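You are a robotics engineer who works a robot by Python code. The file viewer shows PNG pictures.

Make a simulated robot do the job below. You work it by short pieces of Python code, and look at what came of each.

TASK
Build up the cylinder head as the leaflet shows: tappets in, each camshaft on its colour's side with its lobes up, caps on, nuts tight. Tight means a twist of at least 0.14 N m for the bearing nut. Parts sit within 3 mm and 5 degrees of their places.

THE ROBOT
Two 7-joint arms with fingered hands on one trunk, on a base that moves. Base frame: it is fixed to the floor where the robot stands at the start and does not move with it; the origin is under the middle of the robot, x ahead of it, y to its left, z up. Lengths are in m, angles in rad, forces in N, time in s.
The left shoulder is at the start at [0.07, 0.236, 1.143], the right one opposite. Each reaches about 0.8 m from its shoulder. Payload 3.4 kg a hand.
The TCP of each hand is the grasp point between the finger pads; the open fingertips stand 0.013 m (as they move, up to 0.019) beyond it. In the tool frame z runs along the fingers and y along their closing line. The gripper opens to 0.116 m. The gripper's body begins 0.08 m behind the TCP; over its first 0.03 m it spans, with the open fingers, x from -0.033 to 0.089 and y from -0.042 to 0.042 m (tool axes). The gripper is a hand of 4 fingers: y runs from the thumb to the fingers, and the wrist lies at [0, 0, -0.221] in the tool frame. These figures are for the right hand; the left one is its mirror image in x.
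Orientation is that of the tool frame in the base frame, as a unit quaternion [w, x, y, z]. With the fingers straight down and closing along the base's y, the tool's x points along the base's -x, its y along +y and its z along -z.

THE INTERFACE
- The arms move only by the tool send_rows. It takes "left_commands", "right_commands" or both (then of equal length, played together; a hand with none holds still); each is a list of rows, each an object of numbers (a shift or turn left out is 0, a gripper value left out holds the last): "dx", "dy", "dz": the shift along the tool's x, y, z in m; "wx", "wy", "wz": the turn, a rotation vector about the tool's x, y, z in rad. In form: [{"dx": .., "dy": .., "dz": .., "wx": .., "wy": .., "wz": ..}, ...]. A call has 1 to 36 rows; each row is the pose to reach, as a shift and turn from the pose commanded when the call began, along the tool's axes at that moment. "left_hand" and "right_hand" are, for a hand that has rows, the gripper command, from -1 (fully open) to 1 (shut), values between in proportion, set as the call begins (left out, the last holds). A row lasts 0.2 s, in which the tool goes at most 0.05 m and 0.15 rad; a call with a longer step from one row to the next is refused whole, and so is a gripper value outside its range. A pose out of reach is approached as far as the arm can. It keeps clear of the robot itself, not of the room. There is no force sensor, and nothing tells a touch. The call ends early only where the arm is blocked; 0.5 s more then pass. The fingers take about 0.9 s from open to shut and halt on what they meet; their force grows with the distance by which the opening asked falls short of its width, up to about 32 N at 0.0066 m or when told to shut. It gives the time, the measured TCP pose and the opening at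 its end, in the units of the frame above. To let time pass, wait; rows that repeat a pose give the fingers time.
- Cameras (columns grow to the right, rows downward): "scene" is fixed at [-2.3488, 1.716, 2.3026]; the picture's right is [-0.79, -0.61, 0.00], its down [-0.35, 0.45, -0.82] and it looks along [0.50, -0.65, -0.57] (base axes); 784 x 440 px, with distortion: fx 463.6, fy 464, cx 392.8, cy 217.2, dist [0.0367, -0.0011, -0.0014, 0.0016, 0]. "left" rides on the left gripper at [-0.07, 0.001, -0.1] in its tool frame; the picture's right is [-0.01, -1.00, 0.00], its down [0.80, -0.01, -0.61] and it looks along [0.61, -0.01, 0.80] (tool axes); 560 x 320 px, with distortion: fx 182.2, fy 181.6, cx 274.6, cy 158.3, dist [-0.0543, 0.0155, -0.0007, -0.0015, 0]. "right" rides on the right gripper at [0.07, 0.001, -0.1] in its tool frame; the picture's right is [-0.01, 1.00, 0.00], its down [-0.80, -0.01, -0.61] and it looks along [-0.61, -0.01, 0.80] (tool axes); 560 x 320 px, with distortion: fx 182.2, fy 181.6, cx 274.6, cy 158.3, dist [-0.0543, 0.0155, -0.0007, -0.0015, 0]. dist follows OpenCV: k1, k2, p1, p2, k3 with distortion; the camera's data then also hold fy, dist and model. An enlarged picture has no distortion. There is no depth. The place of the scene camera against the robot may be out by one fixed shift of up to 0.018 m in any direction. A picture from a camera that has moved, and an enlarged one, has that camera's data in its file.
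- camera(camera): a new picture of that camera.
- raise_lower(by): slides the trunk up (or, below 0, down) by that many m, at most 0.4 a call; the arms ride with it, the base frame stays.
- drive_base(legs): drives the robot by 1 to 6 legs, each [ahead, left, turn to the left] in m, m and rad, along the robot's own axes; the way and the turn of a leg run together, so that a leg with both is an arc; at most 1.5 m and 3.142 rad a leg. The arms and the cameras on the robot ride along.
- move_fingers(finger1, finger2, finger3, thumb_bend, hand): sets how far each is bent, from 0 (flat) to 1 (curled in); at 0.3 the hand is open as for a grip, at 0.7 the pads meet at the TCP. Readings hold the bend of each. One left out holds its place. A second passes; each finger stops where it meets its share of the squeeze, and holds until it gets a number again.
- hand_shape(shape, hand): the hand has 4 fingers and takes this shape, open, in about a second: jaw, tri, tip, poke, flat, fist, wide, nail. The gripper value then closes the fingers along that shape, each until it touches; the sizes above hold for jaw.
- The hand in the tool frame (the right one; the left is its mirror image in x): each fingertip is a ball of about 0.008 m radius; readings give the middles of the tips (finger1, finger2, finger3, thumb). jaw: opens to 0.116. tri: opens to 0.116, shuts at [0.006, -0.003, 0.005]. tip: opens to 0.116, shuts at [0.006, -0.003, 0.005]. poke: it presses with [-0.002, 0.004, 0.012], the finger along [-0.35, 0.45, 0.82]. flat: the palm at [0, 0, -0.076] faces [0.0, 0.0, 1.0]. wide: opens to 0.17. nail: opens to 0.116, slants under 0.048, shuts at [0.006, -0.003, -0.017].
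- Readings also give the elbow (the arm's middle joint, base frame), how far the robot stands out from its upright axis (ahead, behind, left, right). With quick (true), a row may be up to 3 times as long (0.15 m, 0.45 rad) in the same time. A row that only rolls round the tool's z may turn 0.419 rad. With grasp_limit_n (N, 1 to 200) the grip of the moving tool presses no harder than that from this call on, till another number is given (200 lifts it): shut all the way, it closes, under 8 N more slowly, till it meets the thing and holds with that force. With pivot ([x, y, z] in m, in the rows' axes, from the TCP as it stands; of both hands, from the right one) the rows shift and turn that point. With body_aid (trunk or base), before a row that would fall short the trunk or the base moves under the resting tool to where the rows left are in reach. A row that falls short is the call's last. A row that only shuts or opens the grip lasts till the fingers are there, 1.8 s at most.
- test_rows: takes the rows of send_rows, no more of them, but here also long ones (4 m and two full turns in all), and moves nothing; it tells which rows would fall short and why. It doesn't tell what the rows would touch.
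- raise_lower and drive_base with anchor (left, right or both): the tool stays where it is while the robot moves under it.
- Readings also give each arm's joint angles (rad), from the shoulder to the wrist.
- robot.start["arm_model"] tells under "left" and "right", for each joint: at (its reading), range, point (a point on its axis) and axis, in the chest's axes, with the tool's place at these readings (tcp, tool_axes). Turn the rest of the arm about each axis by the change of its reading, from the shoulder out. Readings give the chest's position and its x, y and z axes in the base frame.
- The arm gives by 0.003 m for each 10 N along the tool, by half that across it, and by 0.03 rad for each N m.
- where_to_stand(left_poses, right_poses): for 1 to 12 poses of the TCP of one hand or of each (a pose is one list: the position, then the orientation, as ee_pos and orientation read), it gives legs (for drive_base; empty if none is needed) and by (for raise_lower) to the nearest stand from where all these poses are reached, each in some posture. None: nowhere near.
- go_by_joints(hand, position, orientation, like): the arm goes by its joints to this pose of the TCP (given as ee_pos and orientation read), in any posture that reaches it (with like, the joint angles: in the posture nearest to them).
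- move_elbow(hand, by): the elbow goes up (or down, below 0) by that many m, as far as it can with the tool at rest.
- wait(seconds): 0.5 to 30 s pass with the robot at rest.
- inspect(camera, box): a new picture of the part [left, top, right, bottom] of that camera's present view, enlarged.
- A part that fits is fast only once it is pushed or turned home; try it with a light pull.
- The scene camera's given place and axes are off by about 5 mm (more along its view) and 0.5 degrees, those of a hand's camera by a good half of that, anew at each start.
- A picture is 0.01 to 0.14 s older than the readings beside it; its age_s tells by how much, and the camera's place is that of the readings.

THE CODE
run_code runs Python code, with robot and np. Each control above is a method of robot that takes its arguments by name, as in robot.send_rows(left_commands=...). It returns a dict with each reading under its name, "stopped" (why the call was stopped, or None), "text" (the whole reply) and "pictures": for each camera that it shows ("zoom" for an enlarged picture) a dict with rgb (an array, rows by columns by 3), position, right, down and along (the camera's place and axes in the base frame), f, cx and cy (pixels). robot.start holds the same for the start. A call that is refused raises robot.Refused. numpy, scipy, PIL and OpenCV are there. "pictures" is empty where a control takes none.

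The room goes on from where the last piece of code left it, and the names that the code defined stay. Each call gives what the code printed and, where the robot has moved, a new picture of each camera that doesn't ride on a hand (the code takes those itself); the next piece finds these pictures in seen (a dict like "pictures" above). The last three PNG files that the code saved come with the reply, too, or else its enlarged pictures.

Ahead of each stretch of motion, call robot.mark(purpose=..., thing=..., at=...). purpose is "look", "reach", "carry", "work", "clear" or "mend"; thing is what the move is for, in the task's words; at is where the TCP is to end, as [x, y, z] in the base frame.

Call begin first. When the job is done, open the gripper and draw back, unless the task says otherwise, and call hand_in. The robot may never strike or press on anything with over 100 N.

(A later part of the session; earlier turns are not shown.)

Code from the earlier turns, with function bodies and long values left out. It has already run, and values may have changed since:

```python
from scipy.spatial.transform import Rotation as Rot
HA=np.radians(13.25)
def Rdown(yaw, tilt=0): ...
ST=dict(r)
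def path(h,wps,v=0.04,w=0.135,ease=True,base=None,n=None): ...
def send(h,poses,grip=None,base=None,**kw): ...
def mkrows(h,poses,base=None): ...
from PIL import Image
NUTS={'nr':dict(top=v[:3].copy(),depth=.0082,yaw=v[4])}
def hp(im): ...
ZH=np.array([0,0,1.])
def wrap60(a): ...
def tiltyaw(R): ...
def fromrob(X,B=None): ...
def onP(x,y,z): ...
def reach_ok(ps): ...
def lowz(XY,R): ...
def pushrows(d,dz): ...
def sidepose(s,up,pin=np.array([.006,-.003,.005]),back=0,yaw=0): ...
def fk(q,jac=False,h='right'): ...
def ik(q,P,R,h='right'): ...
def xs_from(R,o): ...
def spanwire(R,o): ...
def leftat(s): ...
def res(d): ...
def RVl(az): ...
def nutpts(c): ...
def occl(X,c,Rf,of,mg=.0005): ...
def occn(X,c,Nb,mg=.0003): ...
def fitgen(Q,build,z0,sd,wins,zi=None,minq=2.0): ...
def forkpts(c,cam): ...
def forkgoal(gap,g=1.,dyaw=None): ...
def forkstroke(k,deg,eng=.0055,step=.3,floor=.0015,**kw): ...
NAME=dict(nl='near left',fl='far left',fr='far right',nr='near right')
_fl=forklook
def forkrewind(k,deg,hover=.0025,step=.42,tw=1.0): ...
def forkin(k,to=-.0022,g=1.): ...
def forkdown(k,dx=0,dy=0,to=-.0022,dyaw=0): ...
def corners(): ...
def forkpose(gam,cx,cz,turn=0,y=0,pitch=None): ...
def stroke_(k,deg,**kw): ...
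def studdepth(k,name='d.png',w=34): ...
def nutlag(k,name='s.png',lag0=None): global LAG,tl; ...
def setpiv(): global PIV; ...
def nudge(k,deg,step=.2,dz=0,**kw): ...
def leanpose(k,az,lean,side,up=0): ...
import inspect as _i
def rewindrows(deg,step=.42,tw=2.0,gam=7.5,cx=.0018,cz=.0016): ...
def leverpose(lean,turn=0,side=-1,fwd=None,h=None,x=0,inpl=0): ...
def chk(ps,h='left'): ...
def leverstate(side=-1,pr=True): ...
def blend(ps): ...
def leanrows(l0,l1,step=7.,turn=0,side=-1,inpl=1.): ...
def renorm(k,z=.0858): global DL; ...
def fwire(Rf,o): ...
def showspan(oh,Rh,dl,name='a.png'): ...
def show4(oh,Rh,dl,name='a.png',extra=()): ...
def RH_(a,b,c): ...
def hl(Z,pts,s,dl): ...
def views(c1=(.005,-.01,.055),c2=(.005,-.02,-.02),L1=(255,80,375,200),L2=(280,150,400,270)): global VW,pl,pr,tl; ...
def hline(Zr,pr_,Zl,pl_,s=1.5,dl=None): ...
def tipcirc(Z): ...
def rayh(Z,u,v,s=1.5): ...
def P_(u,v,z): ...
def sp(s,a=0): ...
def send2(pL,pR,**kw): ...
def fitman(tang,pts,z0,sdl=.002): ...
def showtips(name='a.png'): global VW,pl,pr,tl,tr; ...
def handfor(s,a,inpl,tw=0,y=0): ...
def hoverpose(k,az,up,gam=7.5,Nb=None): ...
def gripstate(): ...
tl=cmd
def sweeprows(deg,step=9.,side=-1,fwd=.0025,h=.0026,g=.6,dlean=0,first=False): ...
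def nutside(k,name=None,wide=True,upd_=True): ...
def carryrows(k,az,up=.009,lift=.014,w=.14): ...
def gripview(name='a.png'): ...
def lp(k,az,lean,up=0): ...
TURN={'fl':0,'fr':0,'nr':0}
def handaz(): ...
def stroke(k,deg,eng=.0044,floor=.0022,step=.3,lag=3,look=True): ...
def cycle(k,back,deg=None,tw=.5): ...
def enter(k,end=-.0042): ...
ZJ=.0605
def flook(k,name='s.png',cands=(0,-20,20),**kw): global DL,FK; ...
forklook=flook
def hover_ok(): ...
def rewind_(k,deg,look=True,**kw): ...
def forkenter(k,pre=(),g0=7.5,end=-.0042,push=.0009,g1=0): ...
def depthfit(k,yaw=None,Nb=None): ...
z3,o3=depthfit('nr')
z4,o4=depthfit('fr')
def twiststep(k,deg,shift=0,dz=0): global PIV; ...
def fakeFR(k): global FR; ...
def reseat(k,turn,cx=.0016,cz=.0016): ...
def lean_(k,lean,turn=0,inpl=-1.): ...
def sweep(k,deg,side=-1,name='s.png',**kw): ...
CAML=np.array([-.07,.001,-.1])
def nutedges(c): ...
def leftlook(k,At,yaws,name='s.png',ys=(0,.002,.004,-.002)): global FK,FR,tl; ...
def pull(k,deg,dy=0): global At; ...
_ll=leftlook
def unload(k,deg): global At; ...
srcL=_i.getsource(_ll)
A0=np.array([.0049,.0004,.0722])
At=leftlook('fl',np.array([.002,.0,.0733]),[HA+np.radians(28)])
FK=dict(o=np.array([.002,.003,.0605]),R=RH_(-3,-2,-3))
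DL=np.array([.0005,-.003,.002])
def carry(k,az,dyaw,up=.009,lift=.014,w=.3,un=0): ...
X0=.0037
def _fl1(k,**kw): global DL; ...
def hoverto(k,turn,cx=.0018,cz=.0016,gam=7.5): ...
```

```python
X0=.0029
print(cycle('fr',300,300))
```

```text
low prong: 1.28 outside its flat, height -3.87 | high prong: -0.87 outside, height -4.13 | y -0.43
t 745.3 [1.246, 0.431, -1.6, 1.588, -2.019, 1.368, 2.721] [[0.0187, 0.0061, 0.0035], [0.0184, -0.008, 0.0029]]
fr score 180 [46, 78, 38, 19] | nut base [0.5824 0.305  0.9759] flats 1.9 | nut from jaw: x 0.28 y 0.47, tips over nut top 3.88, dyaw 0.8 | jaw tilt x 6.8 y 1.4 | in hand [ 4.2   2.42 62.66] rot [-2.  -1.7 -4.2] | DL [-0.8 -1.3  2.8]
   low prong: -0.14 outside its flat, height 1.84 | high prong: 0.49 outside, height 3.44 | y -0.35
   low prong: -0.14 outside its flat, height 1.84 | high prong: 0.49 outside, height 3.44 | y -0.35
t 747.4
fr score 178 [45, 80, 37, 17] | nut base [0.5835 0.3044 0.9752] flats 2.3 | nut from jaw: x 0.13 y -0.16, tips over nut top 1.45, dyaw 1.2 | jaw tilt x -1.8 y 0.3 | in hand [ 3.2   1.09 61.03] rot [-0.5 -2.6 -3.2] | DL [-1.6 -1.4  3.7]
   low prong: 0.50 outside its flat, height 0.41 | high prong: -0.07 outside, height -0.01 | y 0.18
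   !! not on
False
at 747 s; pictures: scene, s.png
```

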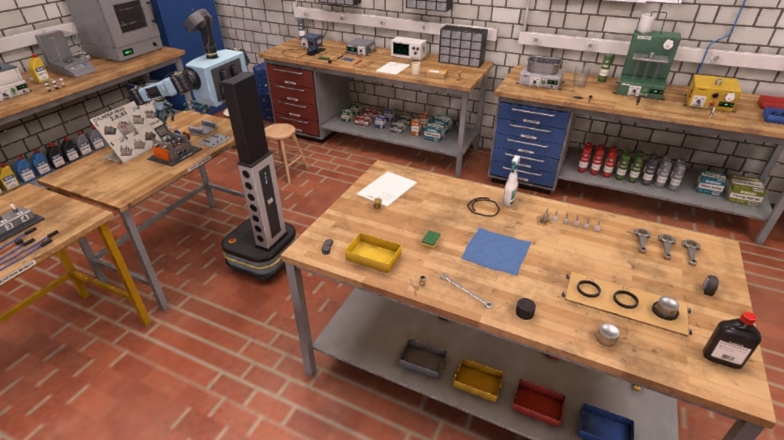

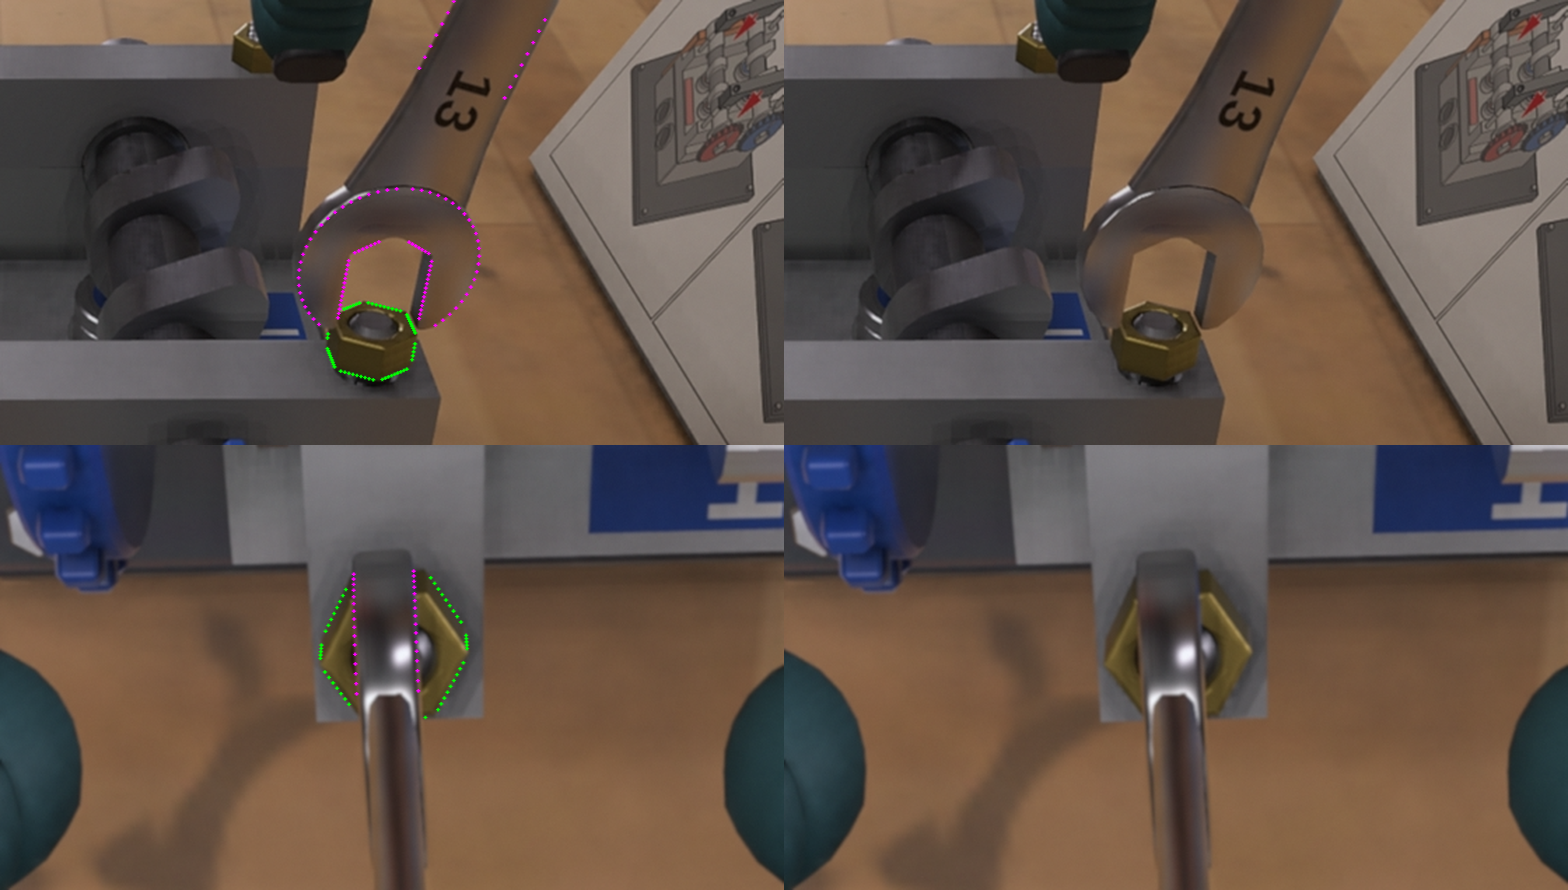

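```python
def rehover(k,extra=.0025):
    E1=forkpose(7.5,.002,.0016+extra); ps=[(tl[0]+ZH*.004,tl[1]),(tl[0]+ZH*.007,tl[1])]+path('left',[E1],v=.006,w=.07,base=(tl[0]+ZH*.007,tl[1]))
    robot.mark(purpose='mend',thing='bearing nut (%s)'%NAME[k],at=[float(a) for a in ps[-1][0]])
    send('left',ps,base=tl); print('t',ST['time_s']); forklook(k,wide=True); gripstate(); return hover_ok()
def forkenter(k,pre=(),g0=7.5,end=-.0042,push=.0013,g1=0):
    h=-.0133*np.sin(np.radians(g0))/2
    W=list(pre)+[(g0,-.0002,h),(g0,-push,h),(g0-1,-push,h-.0012),((g0+g1)/2-.5,-push*.8,(h+end)/2-.0006),(g1+.7,-push*.3,end),(g1,.0003,end)]; ps=[forkpose(*w) for w in W]
    robot.mark(purpose='work',thing='bearing nut (%s)'%NAME[k],at=[float(a) for a in ps[-1][0]])
    send('left',ps,base=tl); print('t',ST['time_s']); forklook(k); corners()
def rewind_(k,deg,look=True,**kw):
    ps=rewindrows(deg,cx=.0022,cz=.0013,**kw)
    robot.mark(purpose='work',thing='bearing nut (%s)'%NAME[k],at=[float(a) for a in ps[-1][0]])
    send('left',ps,base=tl,quick=True); print('t',ST['time_s'],ST['left_joint angles'],ST['left_fingertips'][1:3])
    if look: forklook(k)
if rehover('fr'): print(enter('fr'))
```

```text
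t 749.0
fr score 180 [44, 80, 41, 15] | nut base [0.5833 0.304  0.9754] flats 2.0 | nut from jaw: x 3.41 y 0.35, tips over nut top 2.02, dyaw -0.5 | jaw tilt x 7.1 y 2.1 | in hand [ 3.58  2.24 61.77] rot [-1.9 -2.3 -3.5] | DL [-0.5 -0.5  3.1]
   pinch at s 60.3, handle 1.1 toward +x | ring at [ 46.7  -5.1 -82.2]
   low prong: 2.97 outside its flat, height -0.05 | high prong: -2.63 outside, height 1.60 | y -0.15
at 749 s; pictures: scene, s.png
```

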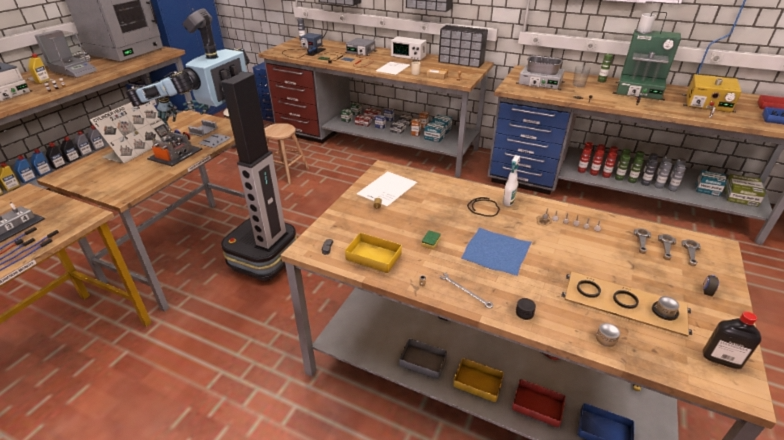

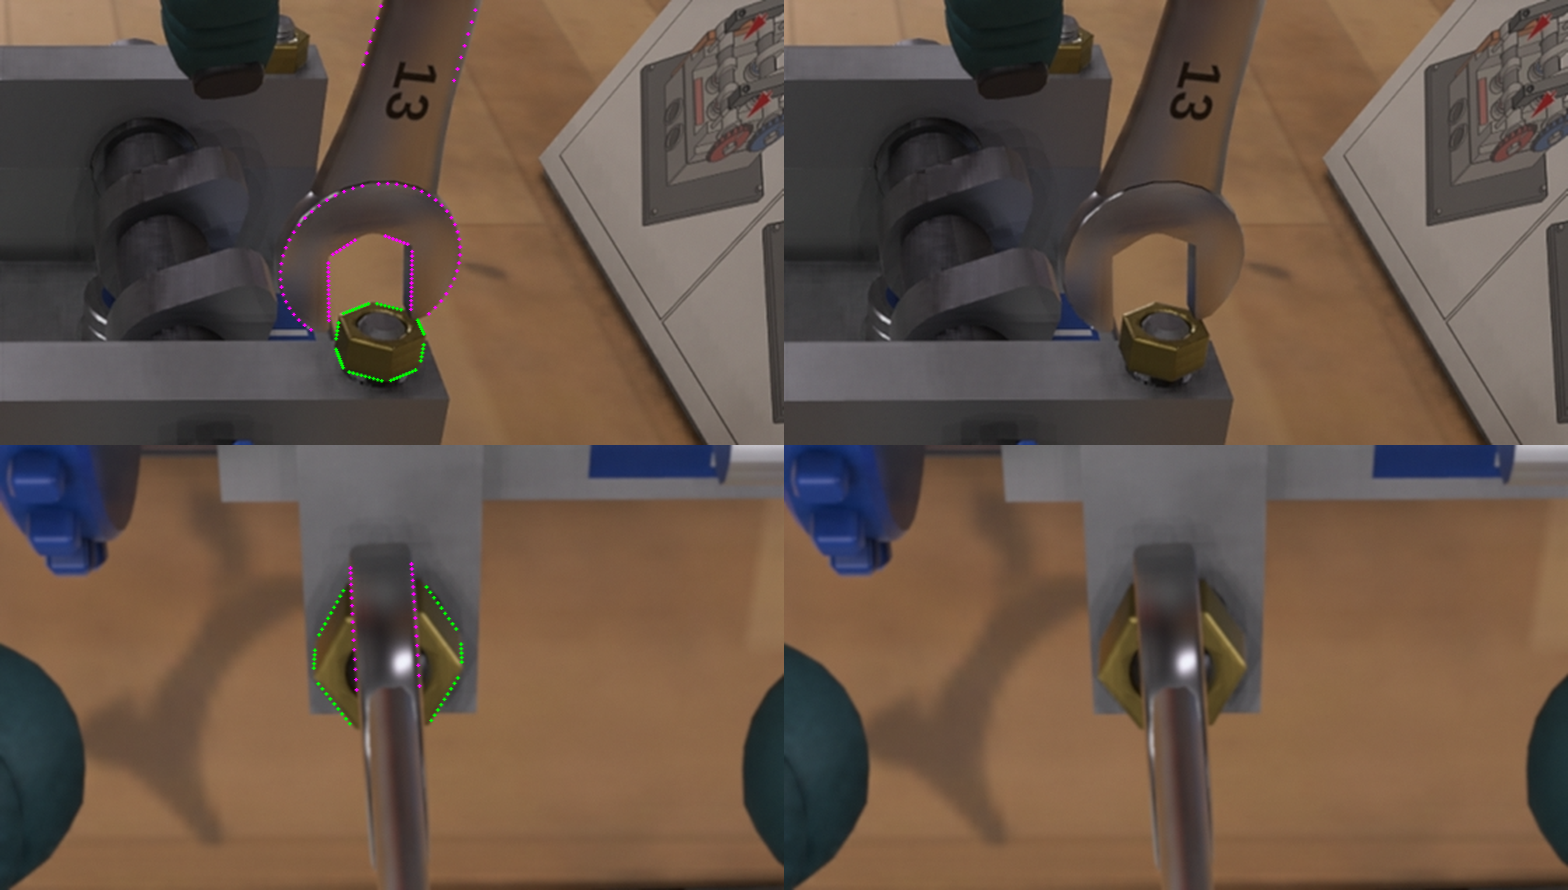

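```python
import inspect as _i
forklook('fr'); corners(); gripstate(); print(hover_ok(), handaz(), FR['dyaw'], ST['left_joint angles'])
```

```text
fr score 180 [45, 80, 41, 15] | nut base [0.5833 0.304  0.9754] flats 2.0 | nut from jaw: x 3.41 y 0.34, tips over nut top 2.03, dyaw -0.5 | jaw tilt x 7.1 y 2.1 | in hand [ 3.57  2.25 61.74] rot [-1.9 -2.3 -3.5] | DL [-0.5 -0.5  3.1]
   low prong: 2.97 outside its flat, height -0.04 | high prong: -2.64 outside, height 1.61 | y -0.14
   pinch at s 60.3, handle 1.1 toward +x | ring at [ 46.7  -5.1 -82.2]
   low prong: 2.97 outside its flat, height -0.04 | high prong: -2.64 outside, height 1.61 | y -0.14
False 179.00713678595474 -0.5196125498694641 [1.25, 0.445, -1.621, 1.616, -2.033, 1.344, 2.782]
at 749 s; pictures: s.png
```

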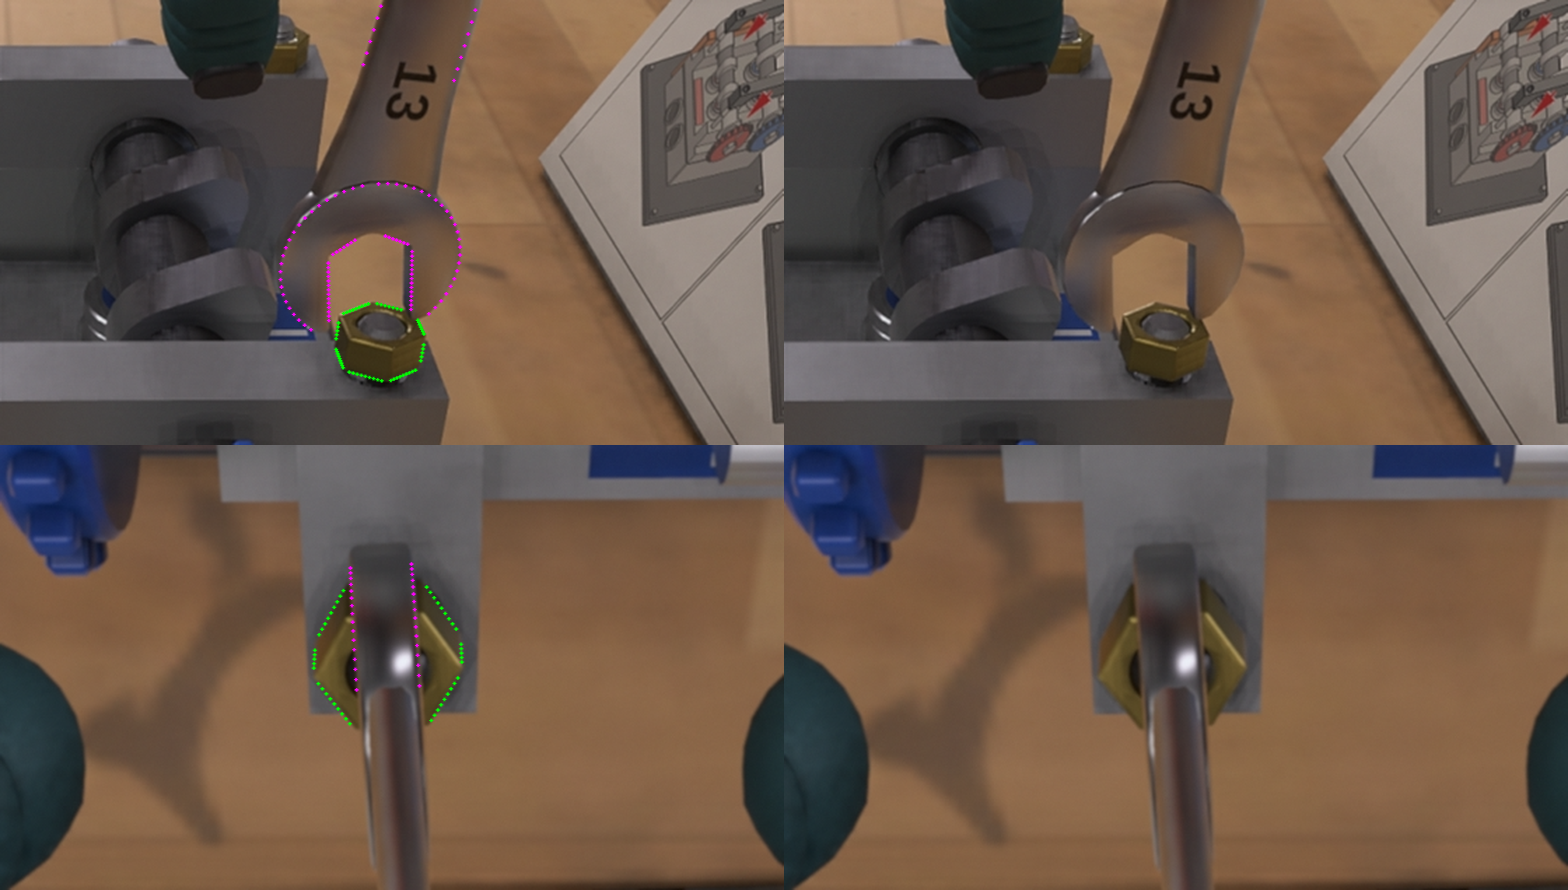

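```python
ok=enter('fr')
print(ok)
if ok: stroke('fr',300); gripstate()
```

```text
low prong: 2.97 outside its flat, height -0.04 | high prong: -2.64 outside, height 1.61 | y -0.14
t 751.2
fr score 162 [31, 77, 38, 16] | nut base [0.5836 0.3045 0.9752] flats 2.4 | nut from jaw: x 0.03 y 0.49, tips over nut top -3.52, dyaw -0.1 | jaw tilt x -2.2 y 3.0 | in hand [ 2.85  2.26 62.13] rot [-3.2 -3.3 -4. ] | DL [-1.5 -0.2  2.7]
   low prong: 0.44 outside its flat, height -4.51 | high prong: -0.01 outside, height -5.03 | y -0.23
True
t 755.6 [1.391, 0.314, -1.778, 1.354, -1.703, 1.288, -2.667] [[0.0182, 0.0063, 0.0035], [0.0184, -0.008, 0.0029]]
fr score 147 [25, 66, 37, 19] | nut base [0.5835 0.3055 0.9757] flats 3.3 | nut from jaw: x 0.94 y 0.41, tips over nut top -3.12, dyaw 3.1 | jaw tilt x -0.7 y 1.8 | in hand [ 2.81  1.95 61.81] rot [-2.1 -1.7 -4.8] | DL [-3.3 -2.   2.8]
   low prong: 1.20 outside its flat, height -4.28 | high prong: -0.78 outside, height -4.45 | y -0.31
   turned 299, in all 603, hand az -124, hand lag 7.8
   pinch at s 60.6, handle -0.3 toward +x | ring at [ 44.3  -6.7 -82.5]
at 756 s; pictures: scene, s.png
```

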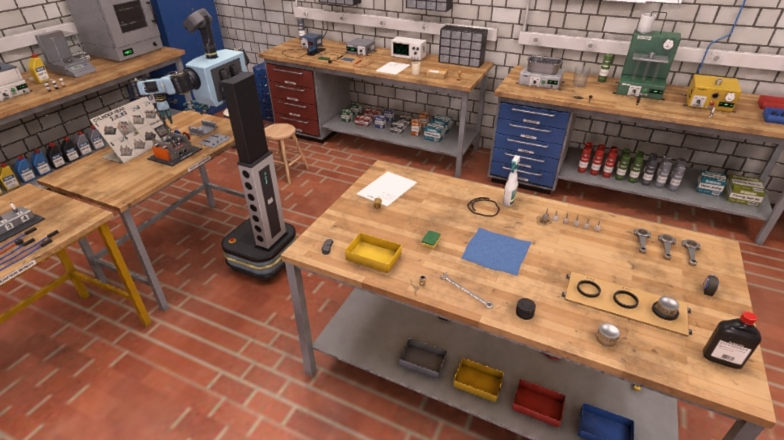

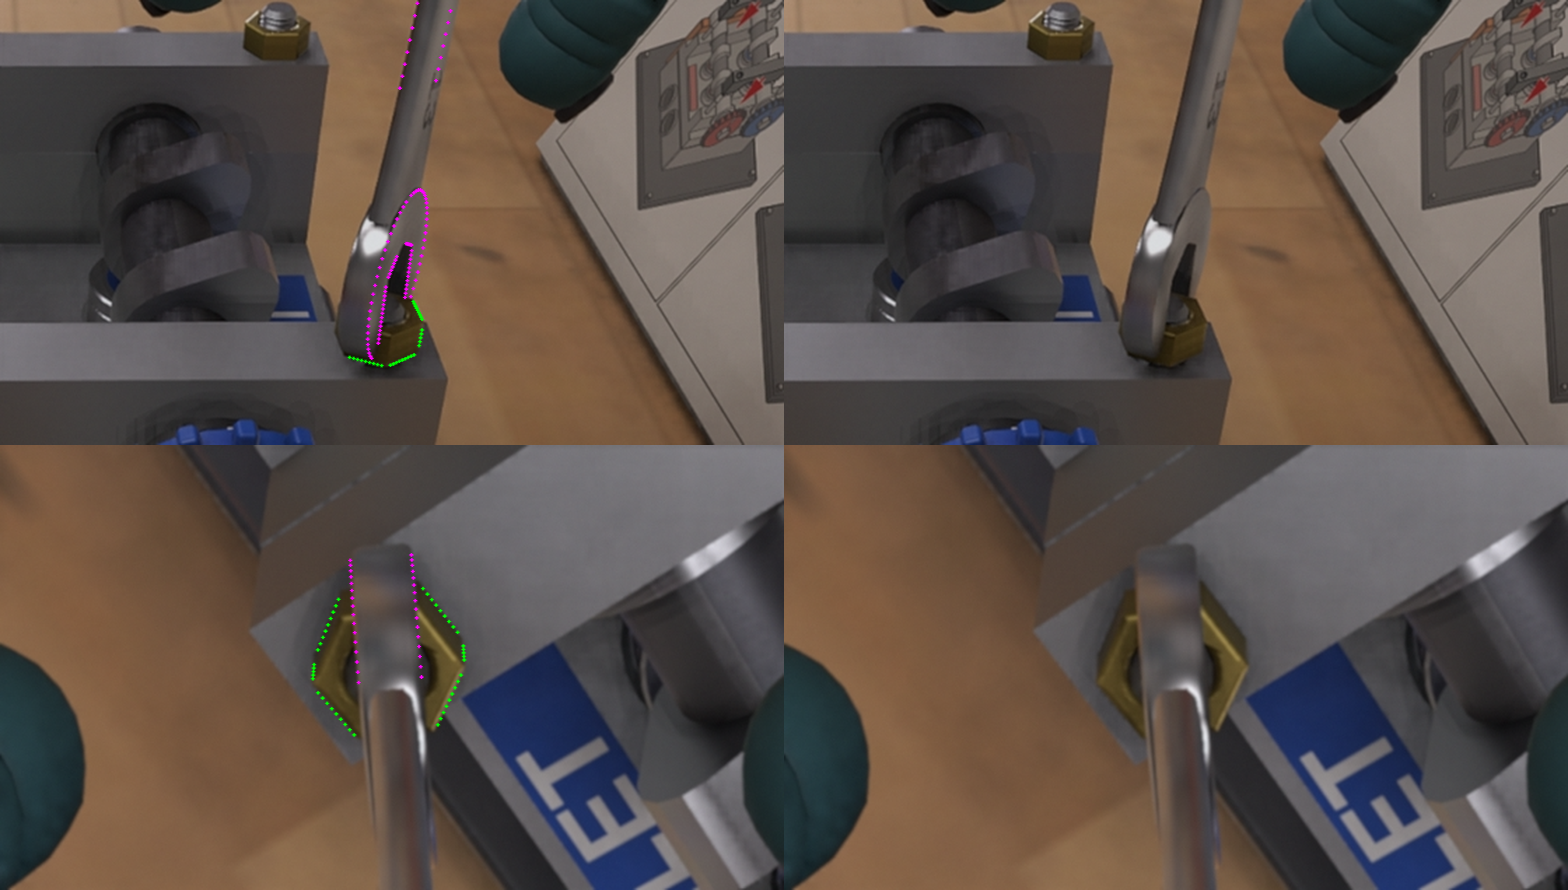

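```python
ok=cycle('fr',300,300); print(ok); gripstate()
```

```text
low prong: 1.20 outside its flat, height -4.28 | high prong: -0.78 outside, height -4.45 | y -0.31
t 760.1 [1.237, 0.445, -1.595, 1.613, -2.042, 1.365, 2.773] [[0.0182, 0.0063, 0.0035], [0.0184, -0.008, 0.0029]]
fr score 185 [48, 79, 38, 20] | nut base [0.5834 0.3055 0.9757] flats 1.7 | nut from jaw: x 2.50 y 1.12, tips over nut top 3.58, dyaw -0.4 | jaw tilt x 6.1 y 1.9 | in hand [ 2.76  2.29 61.85] rot [-2.1 -3.3 -3.1] | DL [-0.2 -1.7  2.5]
   low prong: 2.17 outside its flat, height 1.63 | high prong: -1.80 outside, height 3.05 | y -0.95
   low prong: 2.17 outside its flat, height 1.63 | high prong: -1.80 outside, height 3.05 | y -0.95
t 762.2
fr score 169 [30, 79, 41, 20] | nut base [0.5836 0.306  0.9753] flats 1.6 | nut from jaw: x 0.15 y -0.02, tips over nut top -4.01, dyaw 0.2 | jaw tilt x -1.3 y 2.4 | in hand [ 3.19  2.23 62.31] rot [-2.2 -2.7 -3. ] | DL [-0.1 -2.9  2.6]
   low prong: 0.48 outside its flat, height -5.11 | high prong: -0.04 outside, height -5.41 | y 0.23
t 766.5 [1.398, 0.316, -1.791, 1.372, -1.714, 1.276, -2.648] [[0.0182, 0.0063, 0.0035], [0.0184, -0.008, 0.0029]]
fr score 157 [32, 71, 34, 21] | nut base [0.5836 0.3059 0.9745] flats 2.9 | nut from jaw: x 0.65 y -0.53, tips over nut top -3.17, dyaw 2.8 | jaw tilt x -0.1 y 2.5 | in hand [ 3.05  1.97 62.03] rot [-2.1 -1.7 -4.4] | DL [-1.7 -2.4  3.6]
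   low prong: 0.91 outside its flat, height -4.40 | high prong: -0.49 outside, height -4.44 | y 0.71
   turned 299, in all 903, hand az -124, hand lag 7.1
True
   pinch at s 60.8, handle 0.0 toward +x | ring at [ 44.6  -6.4 -82.3]
at 766 s; pictures: scene, s.png
```

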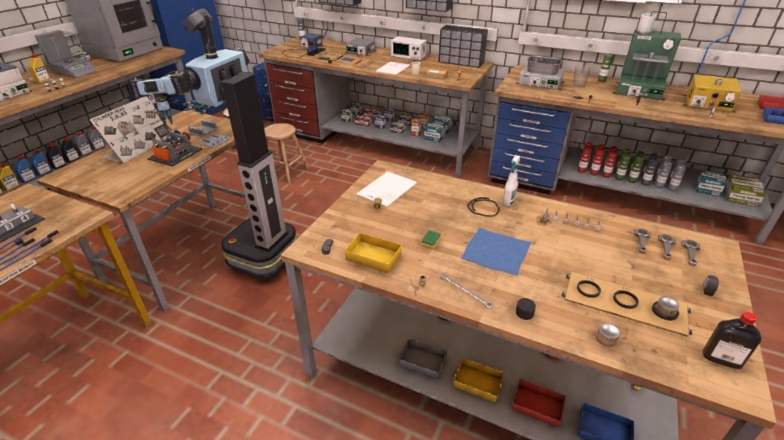

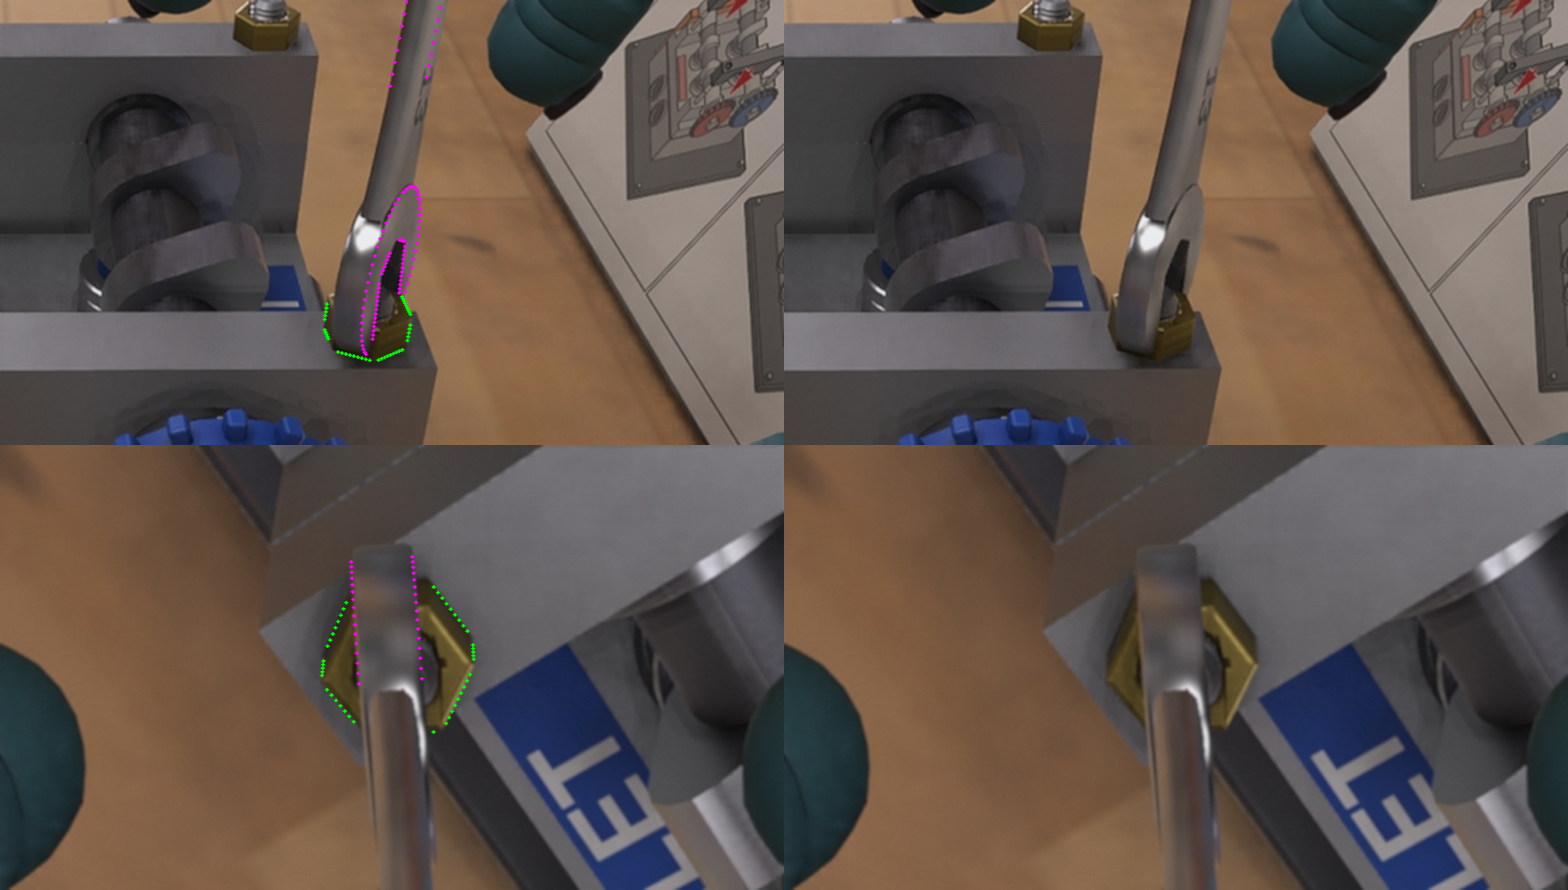

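```python
k='fr'; y0=NUTS[k]['yaw']; rewind_(k,300,tw=.5); d=wrap60(np.degrees(y0-FR['yaw'])); TURN[k]+=d; print(d,hover_ok())
z,o=depthfit(k,Nb=FR['Nb']); Image.fromarray(o).save('d.png')
```

```text
low prong: 0.91 outside its flat, height -4.40 | high prong: -0.49 outside, height -4.44 | y 0.71
t 770.7 [1.232, 0.44, -1.595, 1.602, -2.042, 1.361, 2.77] [[0.0182, 0.0063, 0.0035], [0.0184, -0.008, 0.0029]]
fr score 183 [39, 81, 42, 22] | nut base [0.5835 0.3056 0.9744] flats 1.4 | nut from jaw: x 2.83 y -0.04, tips over nut top 4.64, dyaw -0.5 | jaw tilt x 5.3 y 2.4 | in hand [ 2.83  2.64 61.88] rot [-2.6 -3.8 -2.9] | DL [-0.9 -2.6  1.6]
   low prong: 2.56 outside its flat, height 2.77 | high prong: -2.17 outside, height 4.02 | y 0.27
1.4931409549443515 True
fr depth [9.36 9.43 9.37 9.43 9.43] counted 9.34 [26, 25, 29] flats 2.7 [0.5834 0.3052 0.9749]
at 771 s; pictures: scene, s.png, d.png
```

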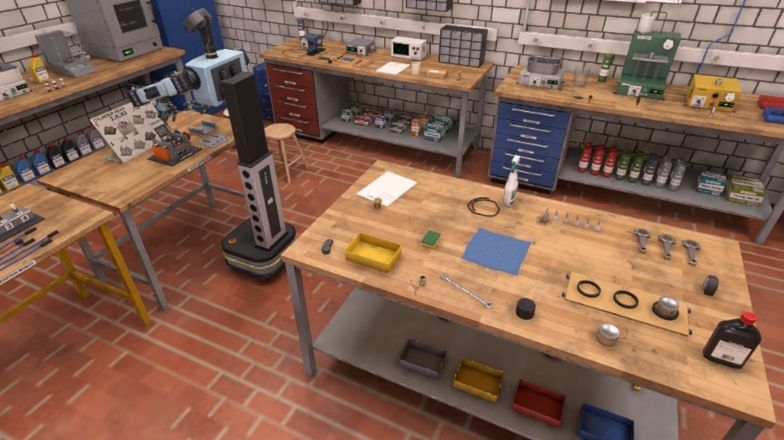

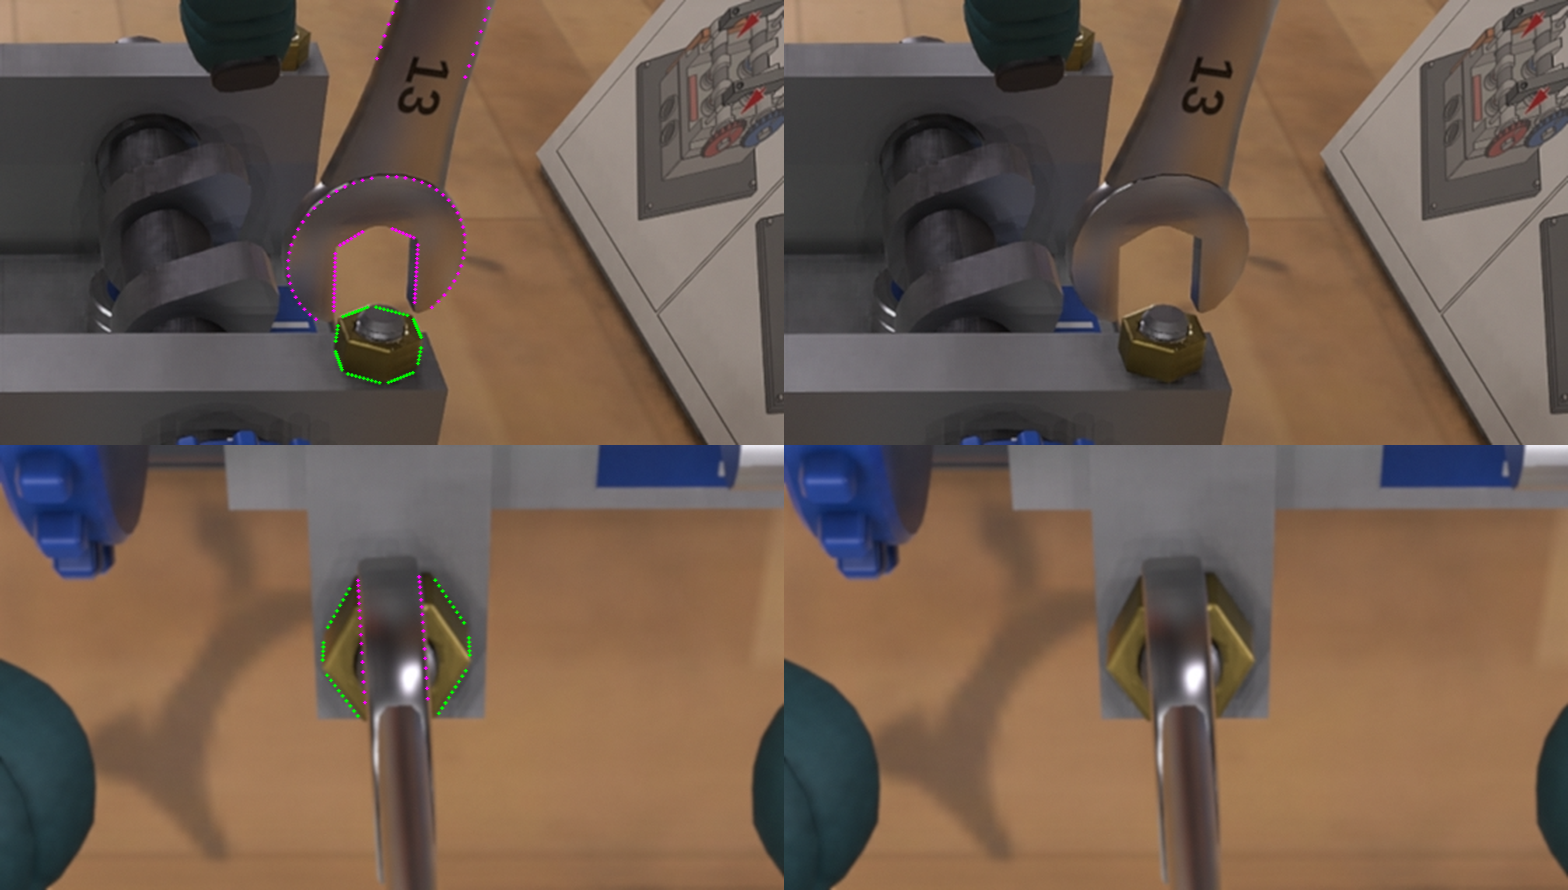

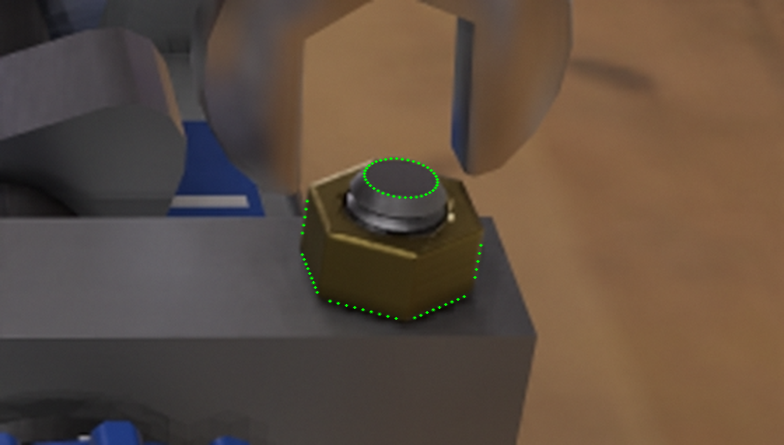

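```python
k='fr'; y0=NUTS[k]['yaw']; ok=enter(k); print(ok)
if ok:
    TURN[k]+=wrap60(np.degrees(y0-FR['yaw'])); stroke(k,185); gripstate()
```

```text
low prong: 2.56 outside its flat, height 2.77 | high prong: -2.17 outside, height 4.02 | y 0.27
t 773.0
fr score 174 [36, 79, 42, 17] | nut base [0.5823 0.3054 0.9744] flats 2.0 | nut from jaw: x 0.08 y 0.16, tips over nut top 1.33, dyaw 0.6 | jaw tilt x -2.6 y 3.9 | in hand [ 1.87  2.81 61.29] rot [-3.8 -5.6 -2.9] | DL [ 1.  -1.   0.9]
   low prong: 0.53 outside its flat, height 0.39 | high prong: -0.10 outside, height -0.23 | y 0.17
False
at 773 s; pictures: scene, s.png
```

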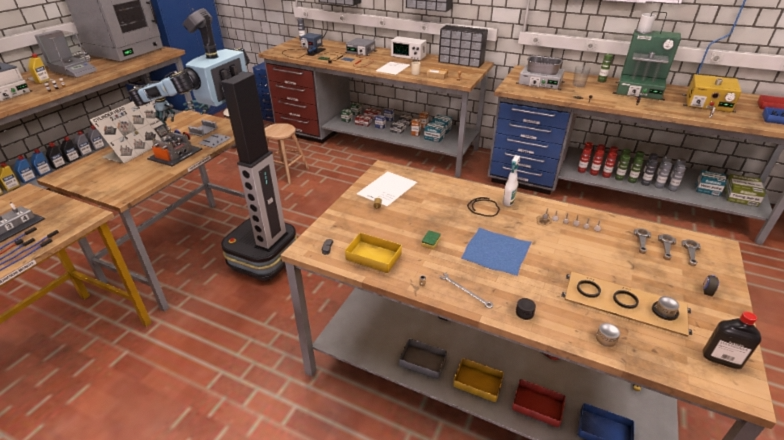

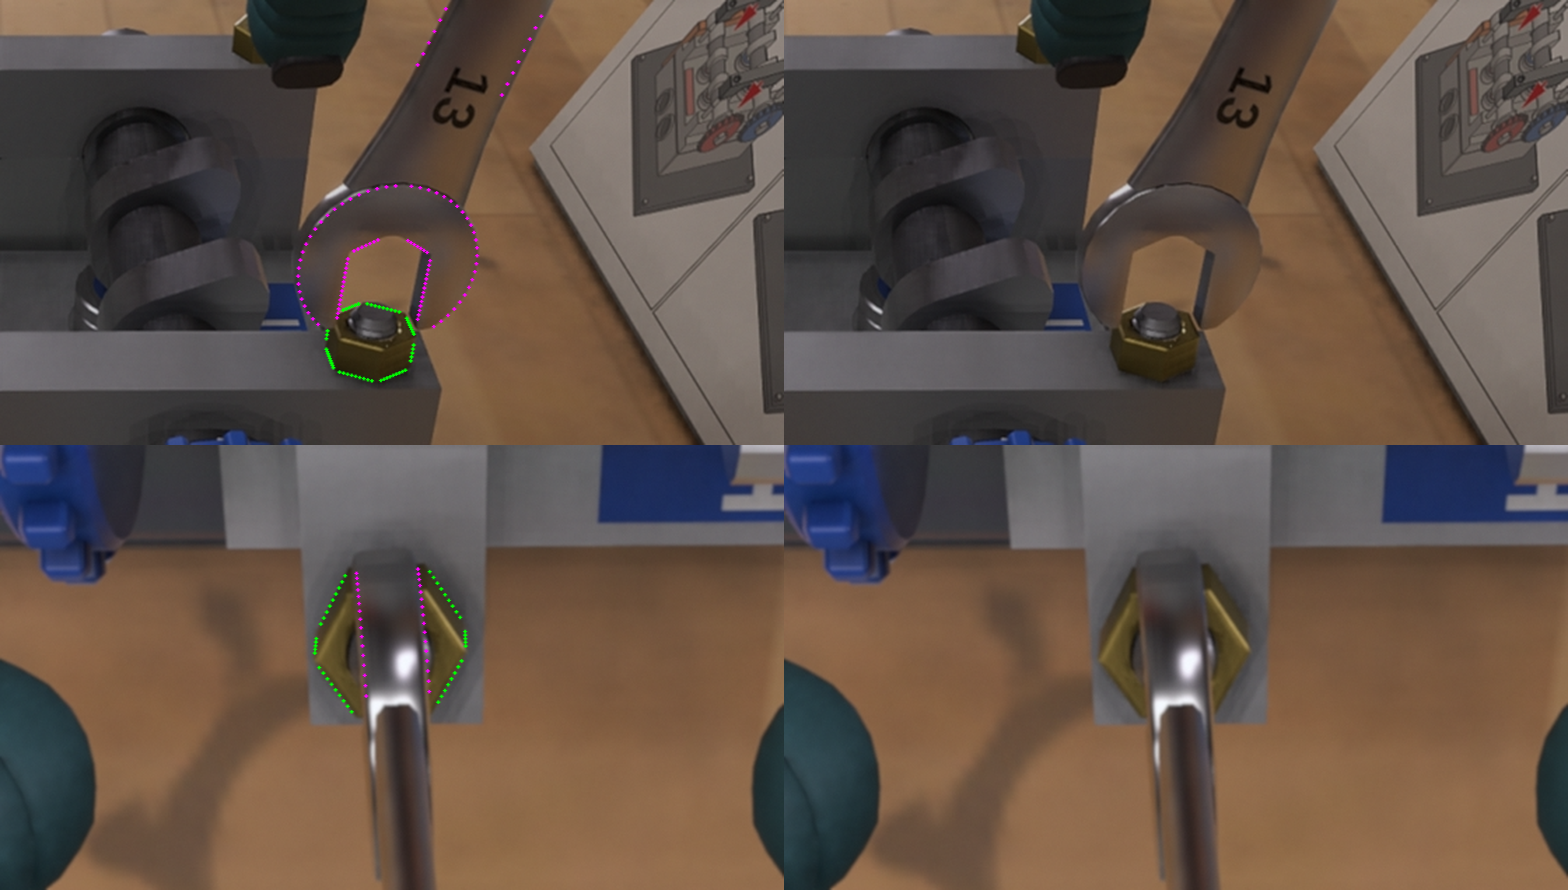

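```python
k='fr'; ok=rehover(k,extra=.0035); print(ok)
```

```text
t 774.7
fr score 185 [43, 78, 41, 25] | nut base [0.5836 0.305  0.9746] flats 1.8 | nut from jaw: x 3.45 y -0.44, tips over nut top 2.67, dyaw -0.5 | jaw tilt x 8.1 y 3.7 | in hand [ 2.43  3.17 61.56] rot [-3.6 -4.3 -2.6] | DL [-1.8 -1.5  2.4]
   pinch at s 61.2, handle 1.9 toward +x | ring at [ 50.7  -7.9 -80.5]
   low prong: 2.89 outside its flat, height 0.48 | high prong: -2.59 outside, height 2.39 | y 0.78
True
at 775 s; pictures: scene, s.png
```

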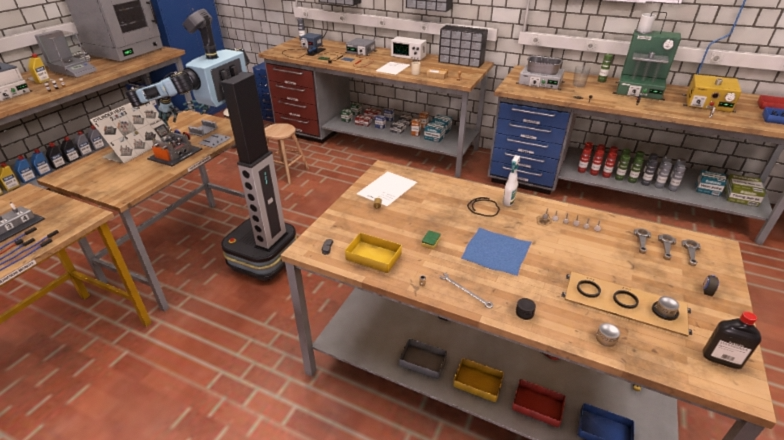

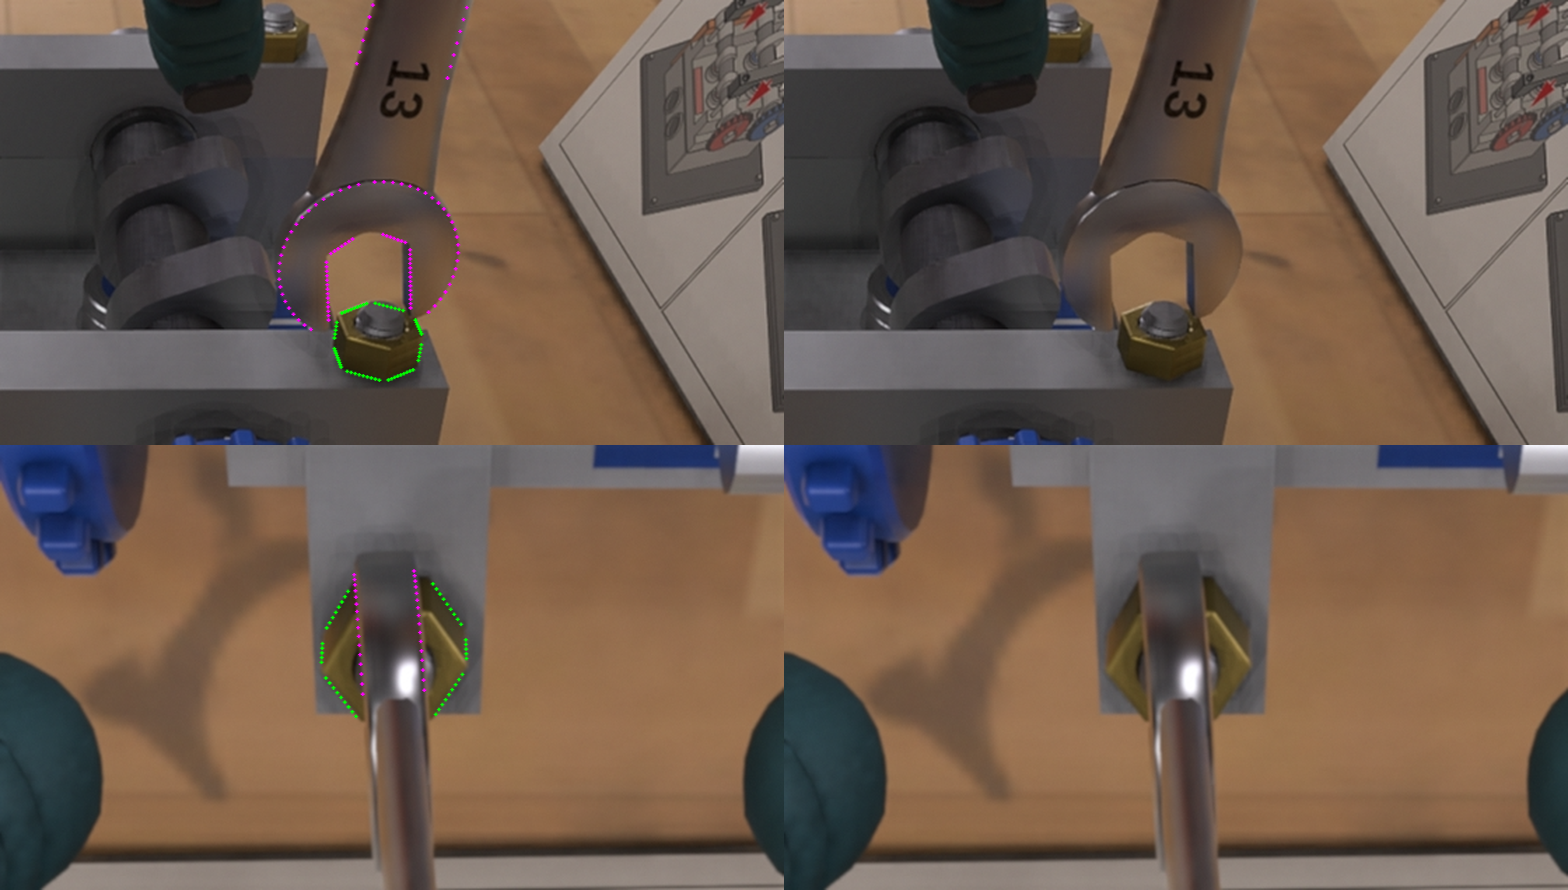

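```python
def enter(k,end=-.0042,push=.0017):
    C=corners(); cx=-C[0,0]-.00648; cz=C[0,2]; pre=[]
    if cx<.0005 and cz<.001: pre+=[(7.4,max(cx,0),.0014)]
    if cx<.0007 or cz>.0025: pre+=[(7.4,.0013,.0012)]
    pre+=[(7.5,.0013,min(cz-.0008,.0002) if cx>=.0007 else .0002),(7.5,.0011,-.0009)]
    forkenter(k,pre=pre,end=end,push=push,g1=float(np.clip(np.degrees(Rot.from_matrix(FK['R']).as_rotvec()[1]),-1.5,1))); return FR['gap']<-.001
k='fr'; y0=NUTS[k]['yaw']; ok=enter(k); print(ok)
if ok:
    TURN[k]+=wrap60(np.degrees(y0-FR['yaw'])); stroke(k,185); gripstate()
```

```text
low prong: 2.89 outside its flat, height 0.48 | high prong: -2.59 outside, height 2.39 | y 0.78
t 776.8
fr score 161 [34, 74, 37, 17] | nut base [0.5839 0.3068 0.9734] flats 1.9 | nut from jaw: x -0.28 y 1.32, tips over nut top -2.77, dyaw 1.9 | jaw tilt x -0.9 y 2.3 | in hand [ 2.58  3.05 61.89] rot [-2.4 -3.8 -0.9] | DL [-1.4 -3.3  2.9]
   low prong: -0.03 outside its flat, height -3.92 | high prong: 0.46 outside, height -4.12 | y -1.12
True
t 779.9 [1.335, 0.264, -1.696, 1.218, -1.691, 1.354, -0.749] [[0.0191, 0.0061, 0.0021], [0.0184, -0.008, 0.0029]]
fr score 145 [21, 65, 40, 20] | nut base [0.5835 0.305  0.9741] flats 57.4 | nut from jaw: x -0.33 y 1.13, tips over nut top -4.03, dyaw 1.9 | jaw tilt x -0.4 y 3.9 | in hand [ 3.94  3.17 63.29] rot [-3.7 -3.1 -4.3] | DL [-3.2 -1.2  1.3]
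   low prong: -0.11 outside its flat, height -5.23 | high prong: 0.54 outside, height -5.32 | y -0.78
   turned 184, in all 1089, hand az -9, hand lag 6.2
   pinch at s 62.5, handle 2.5 toward +x | ring at [ 48.8  -9.4 -79.7]
at 780 s; pictures: scene, s.png
```

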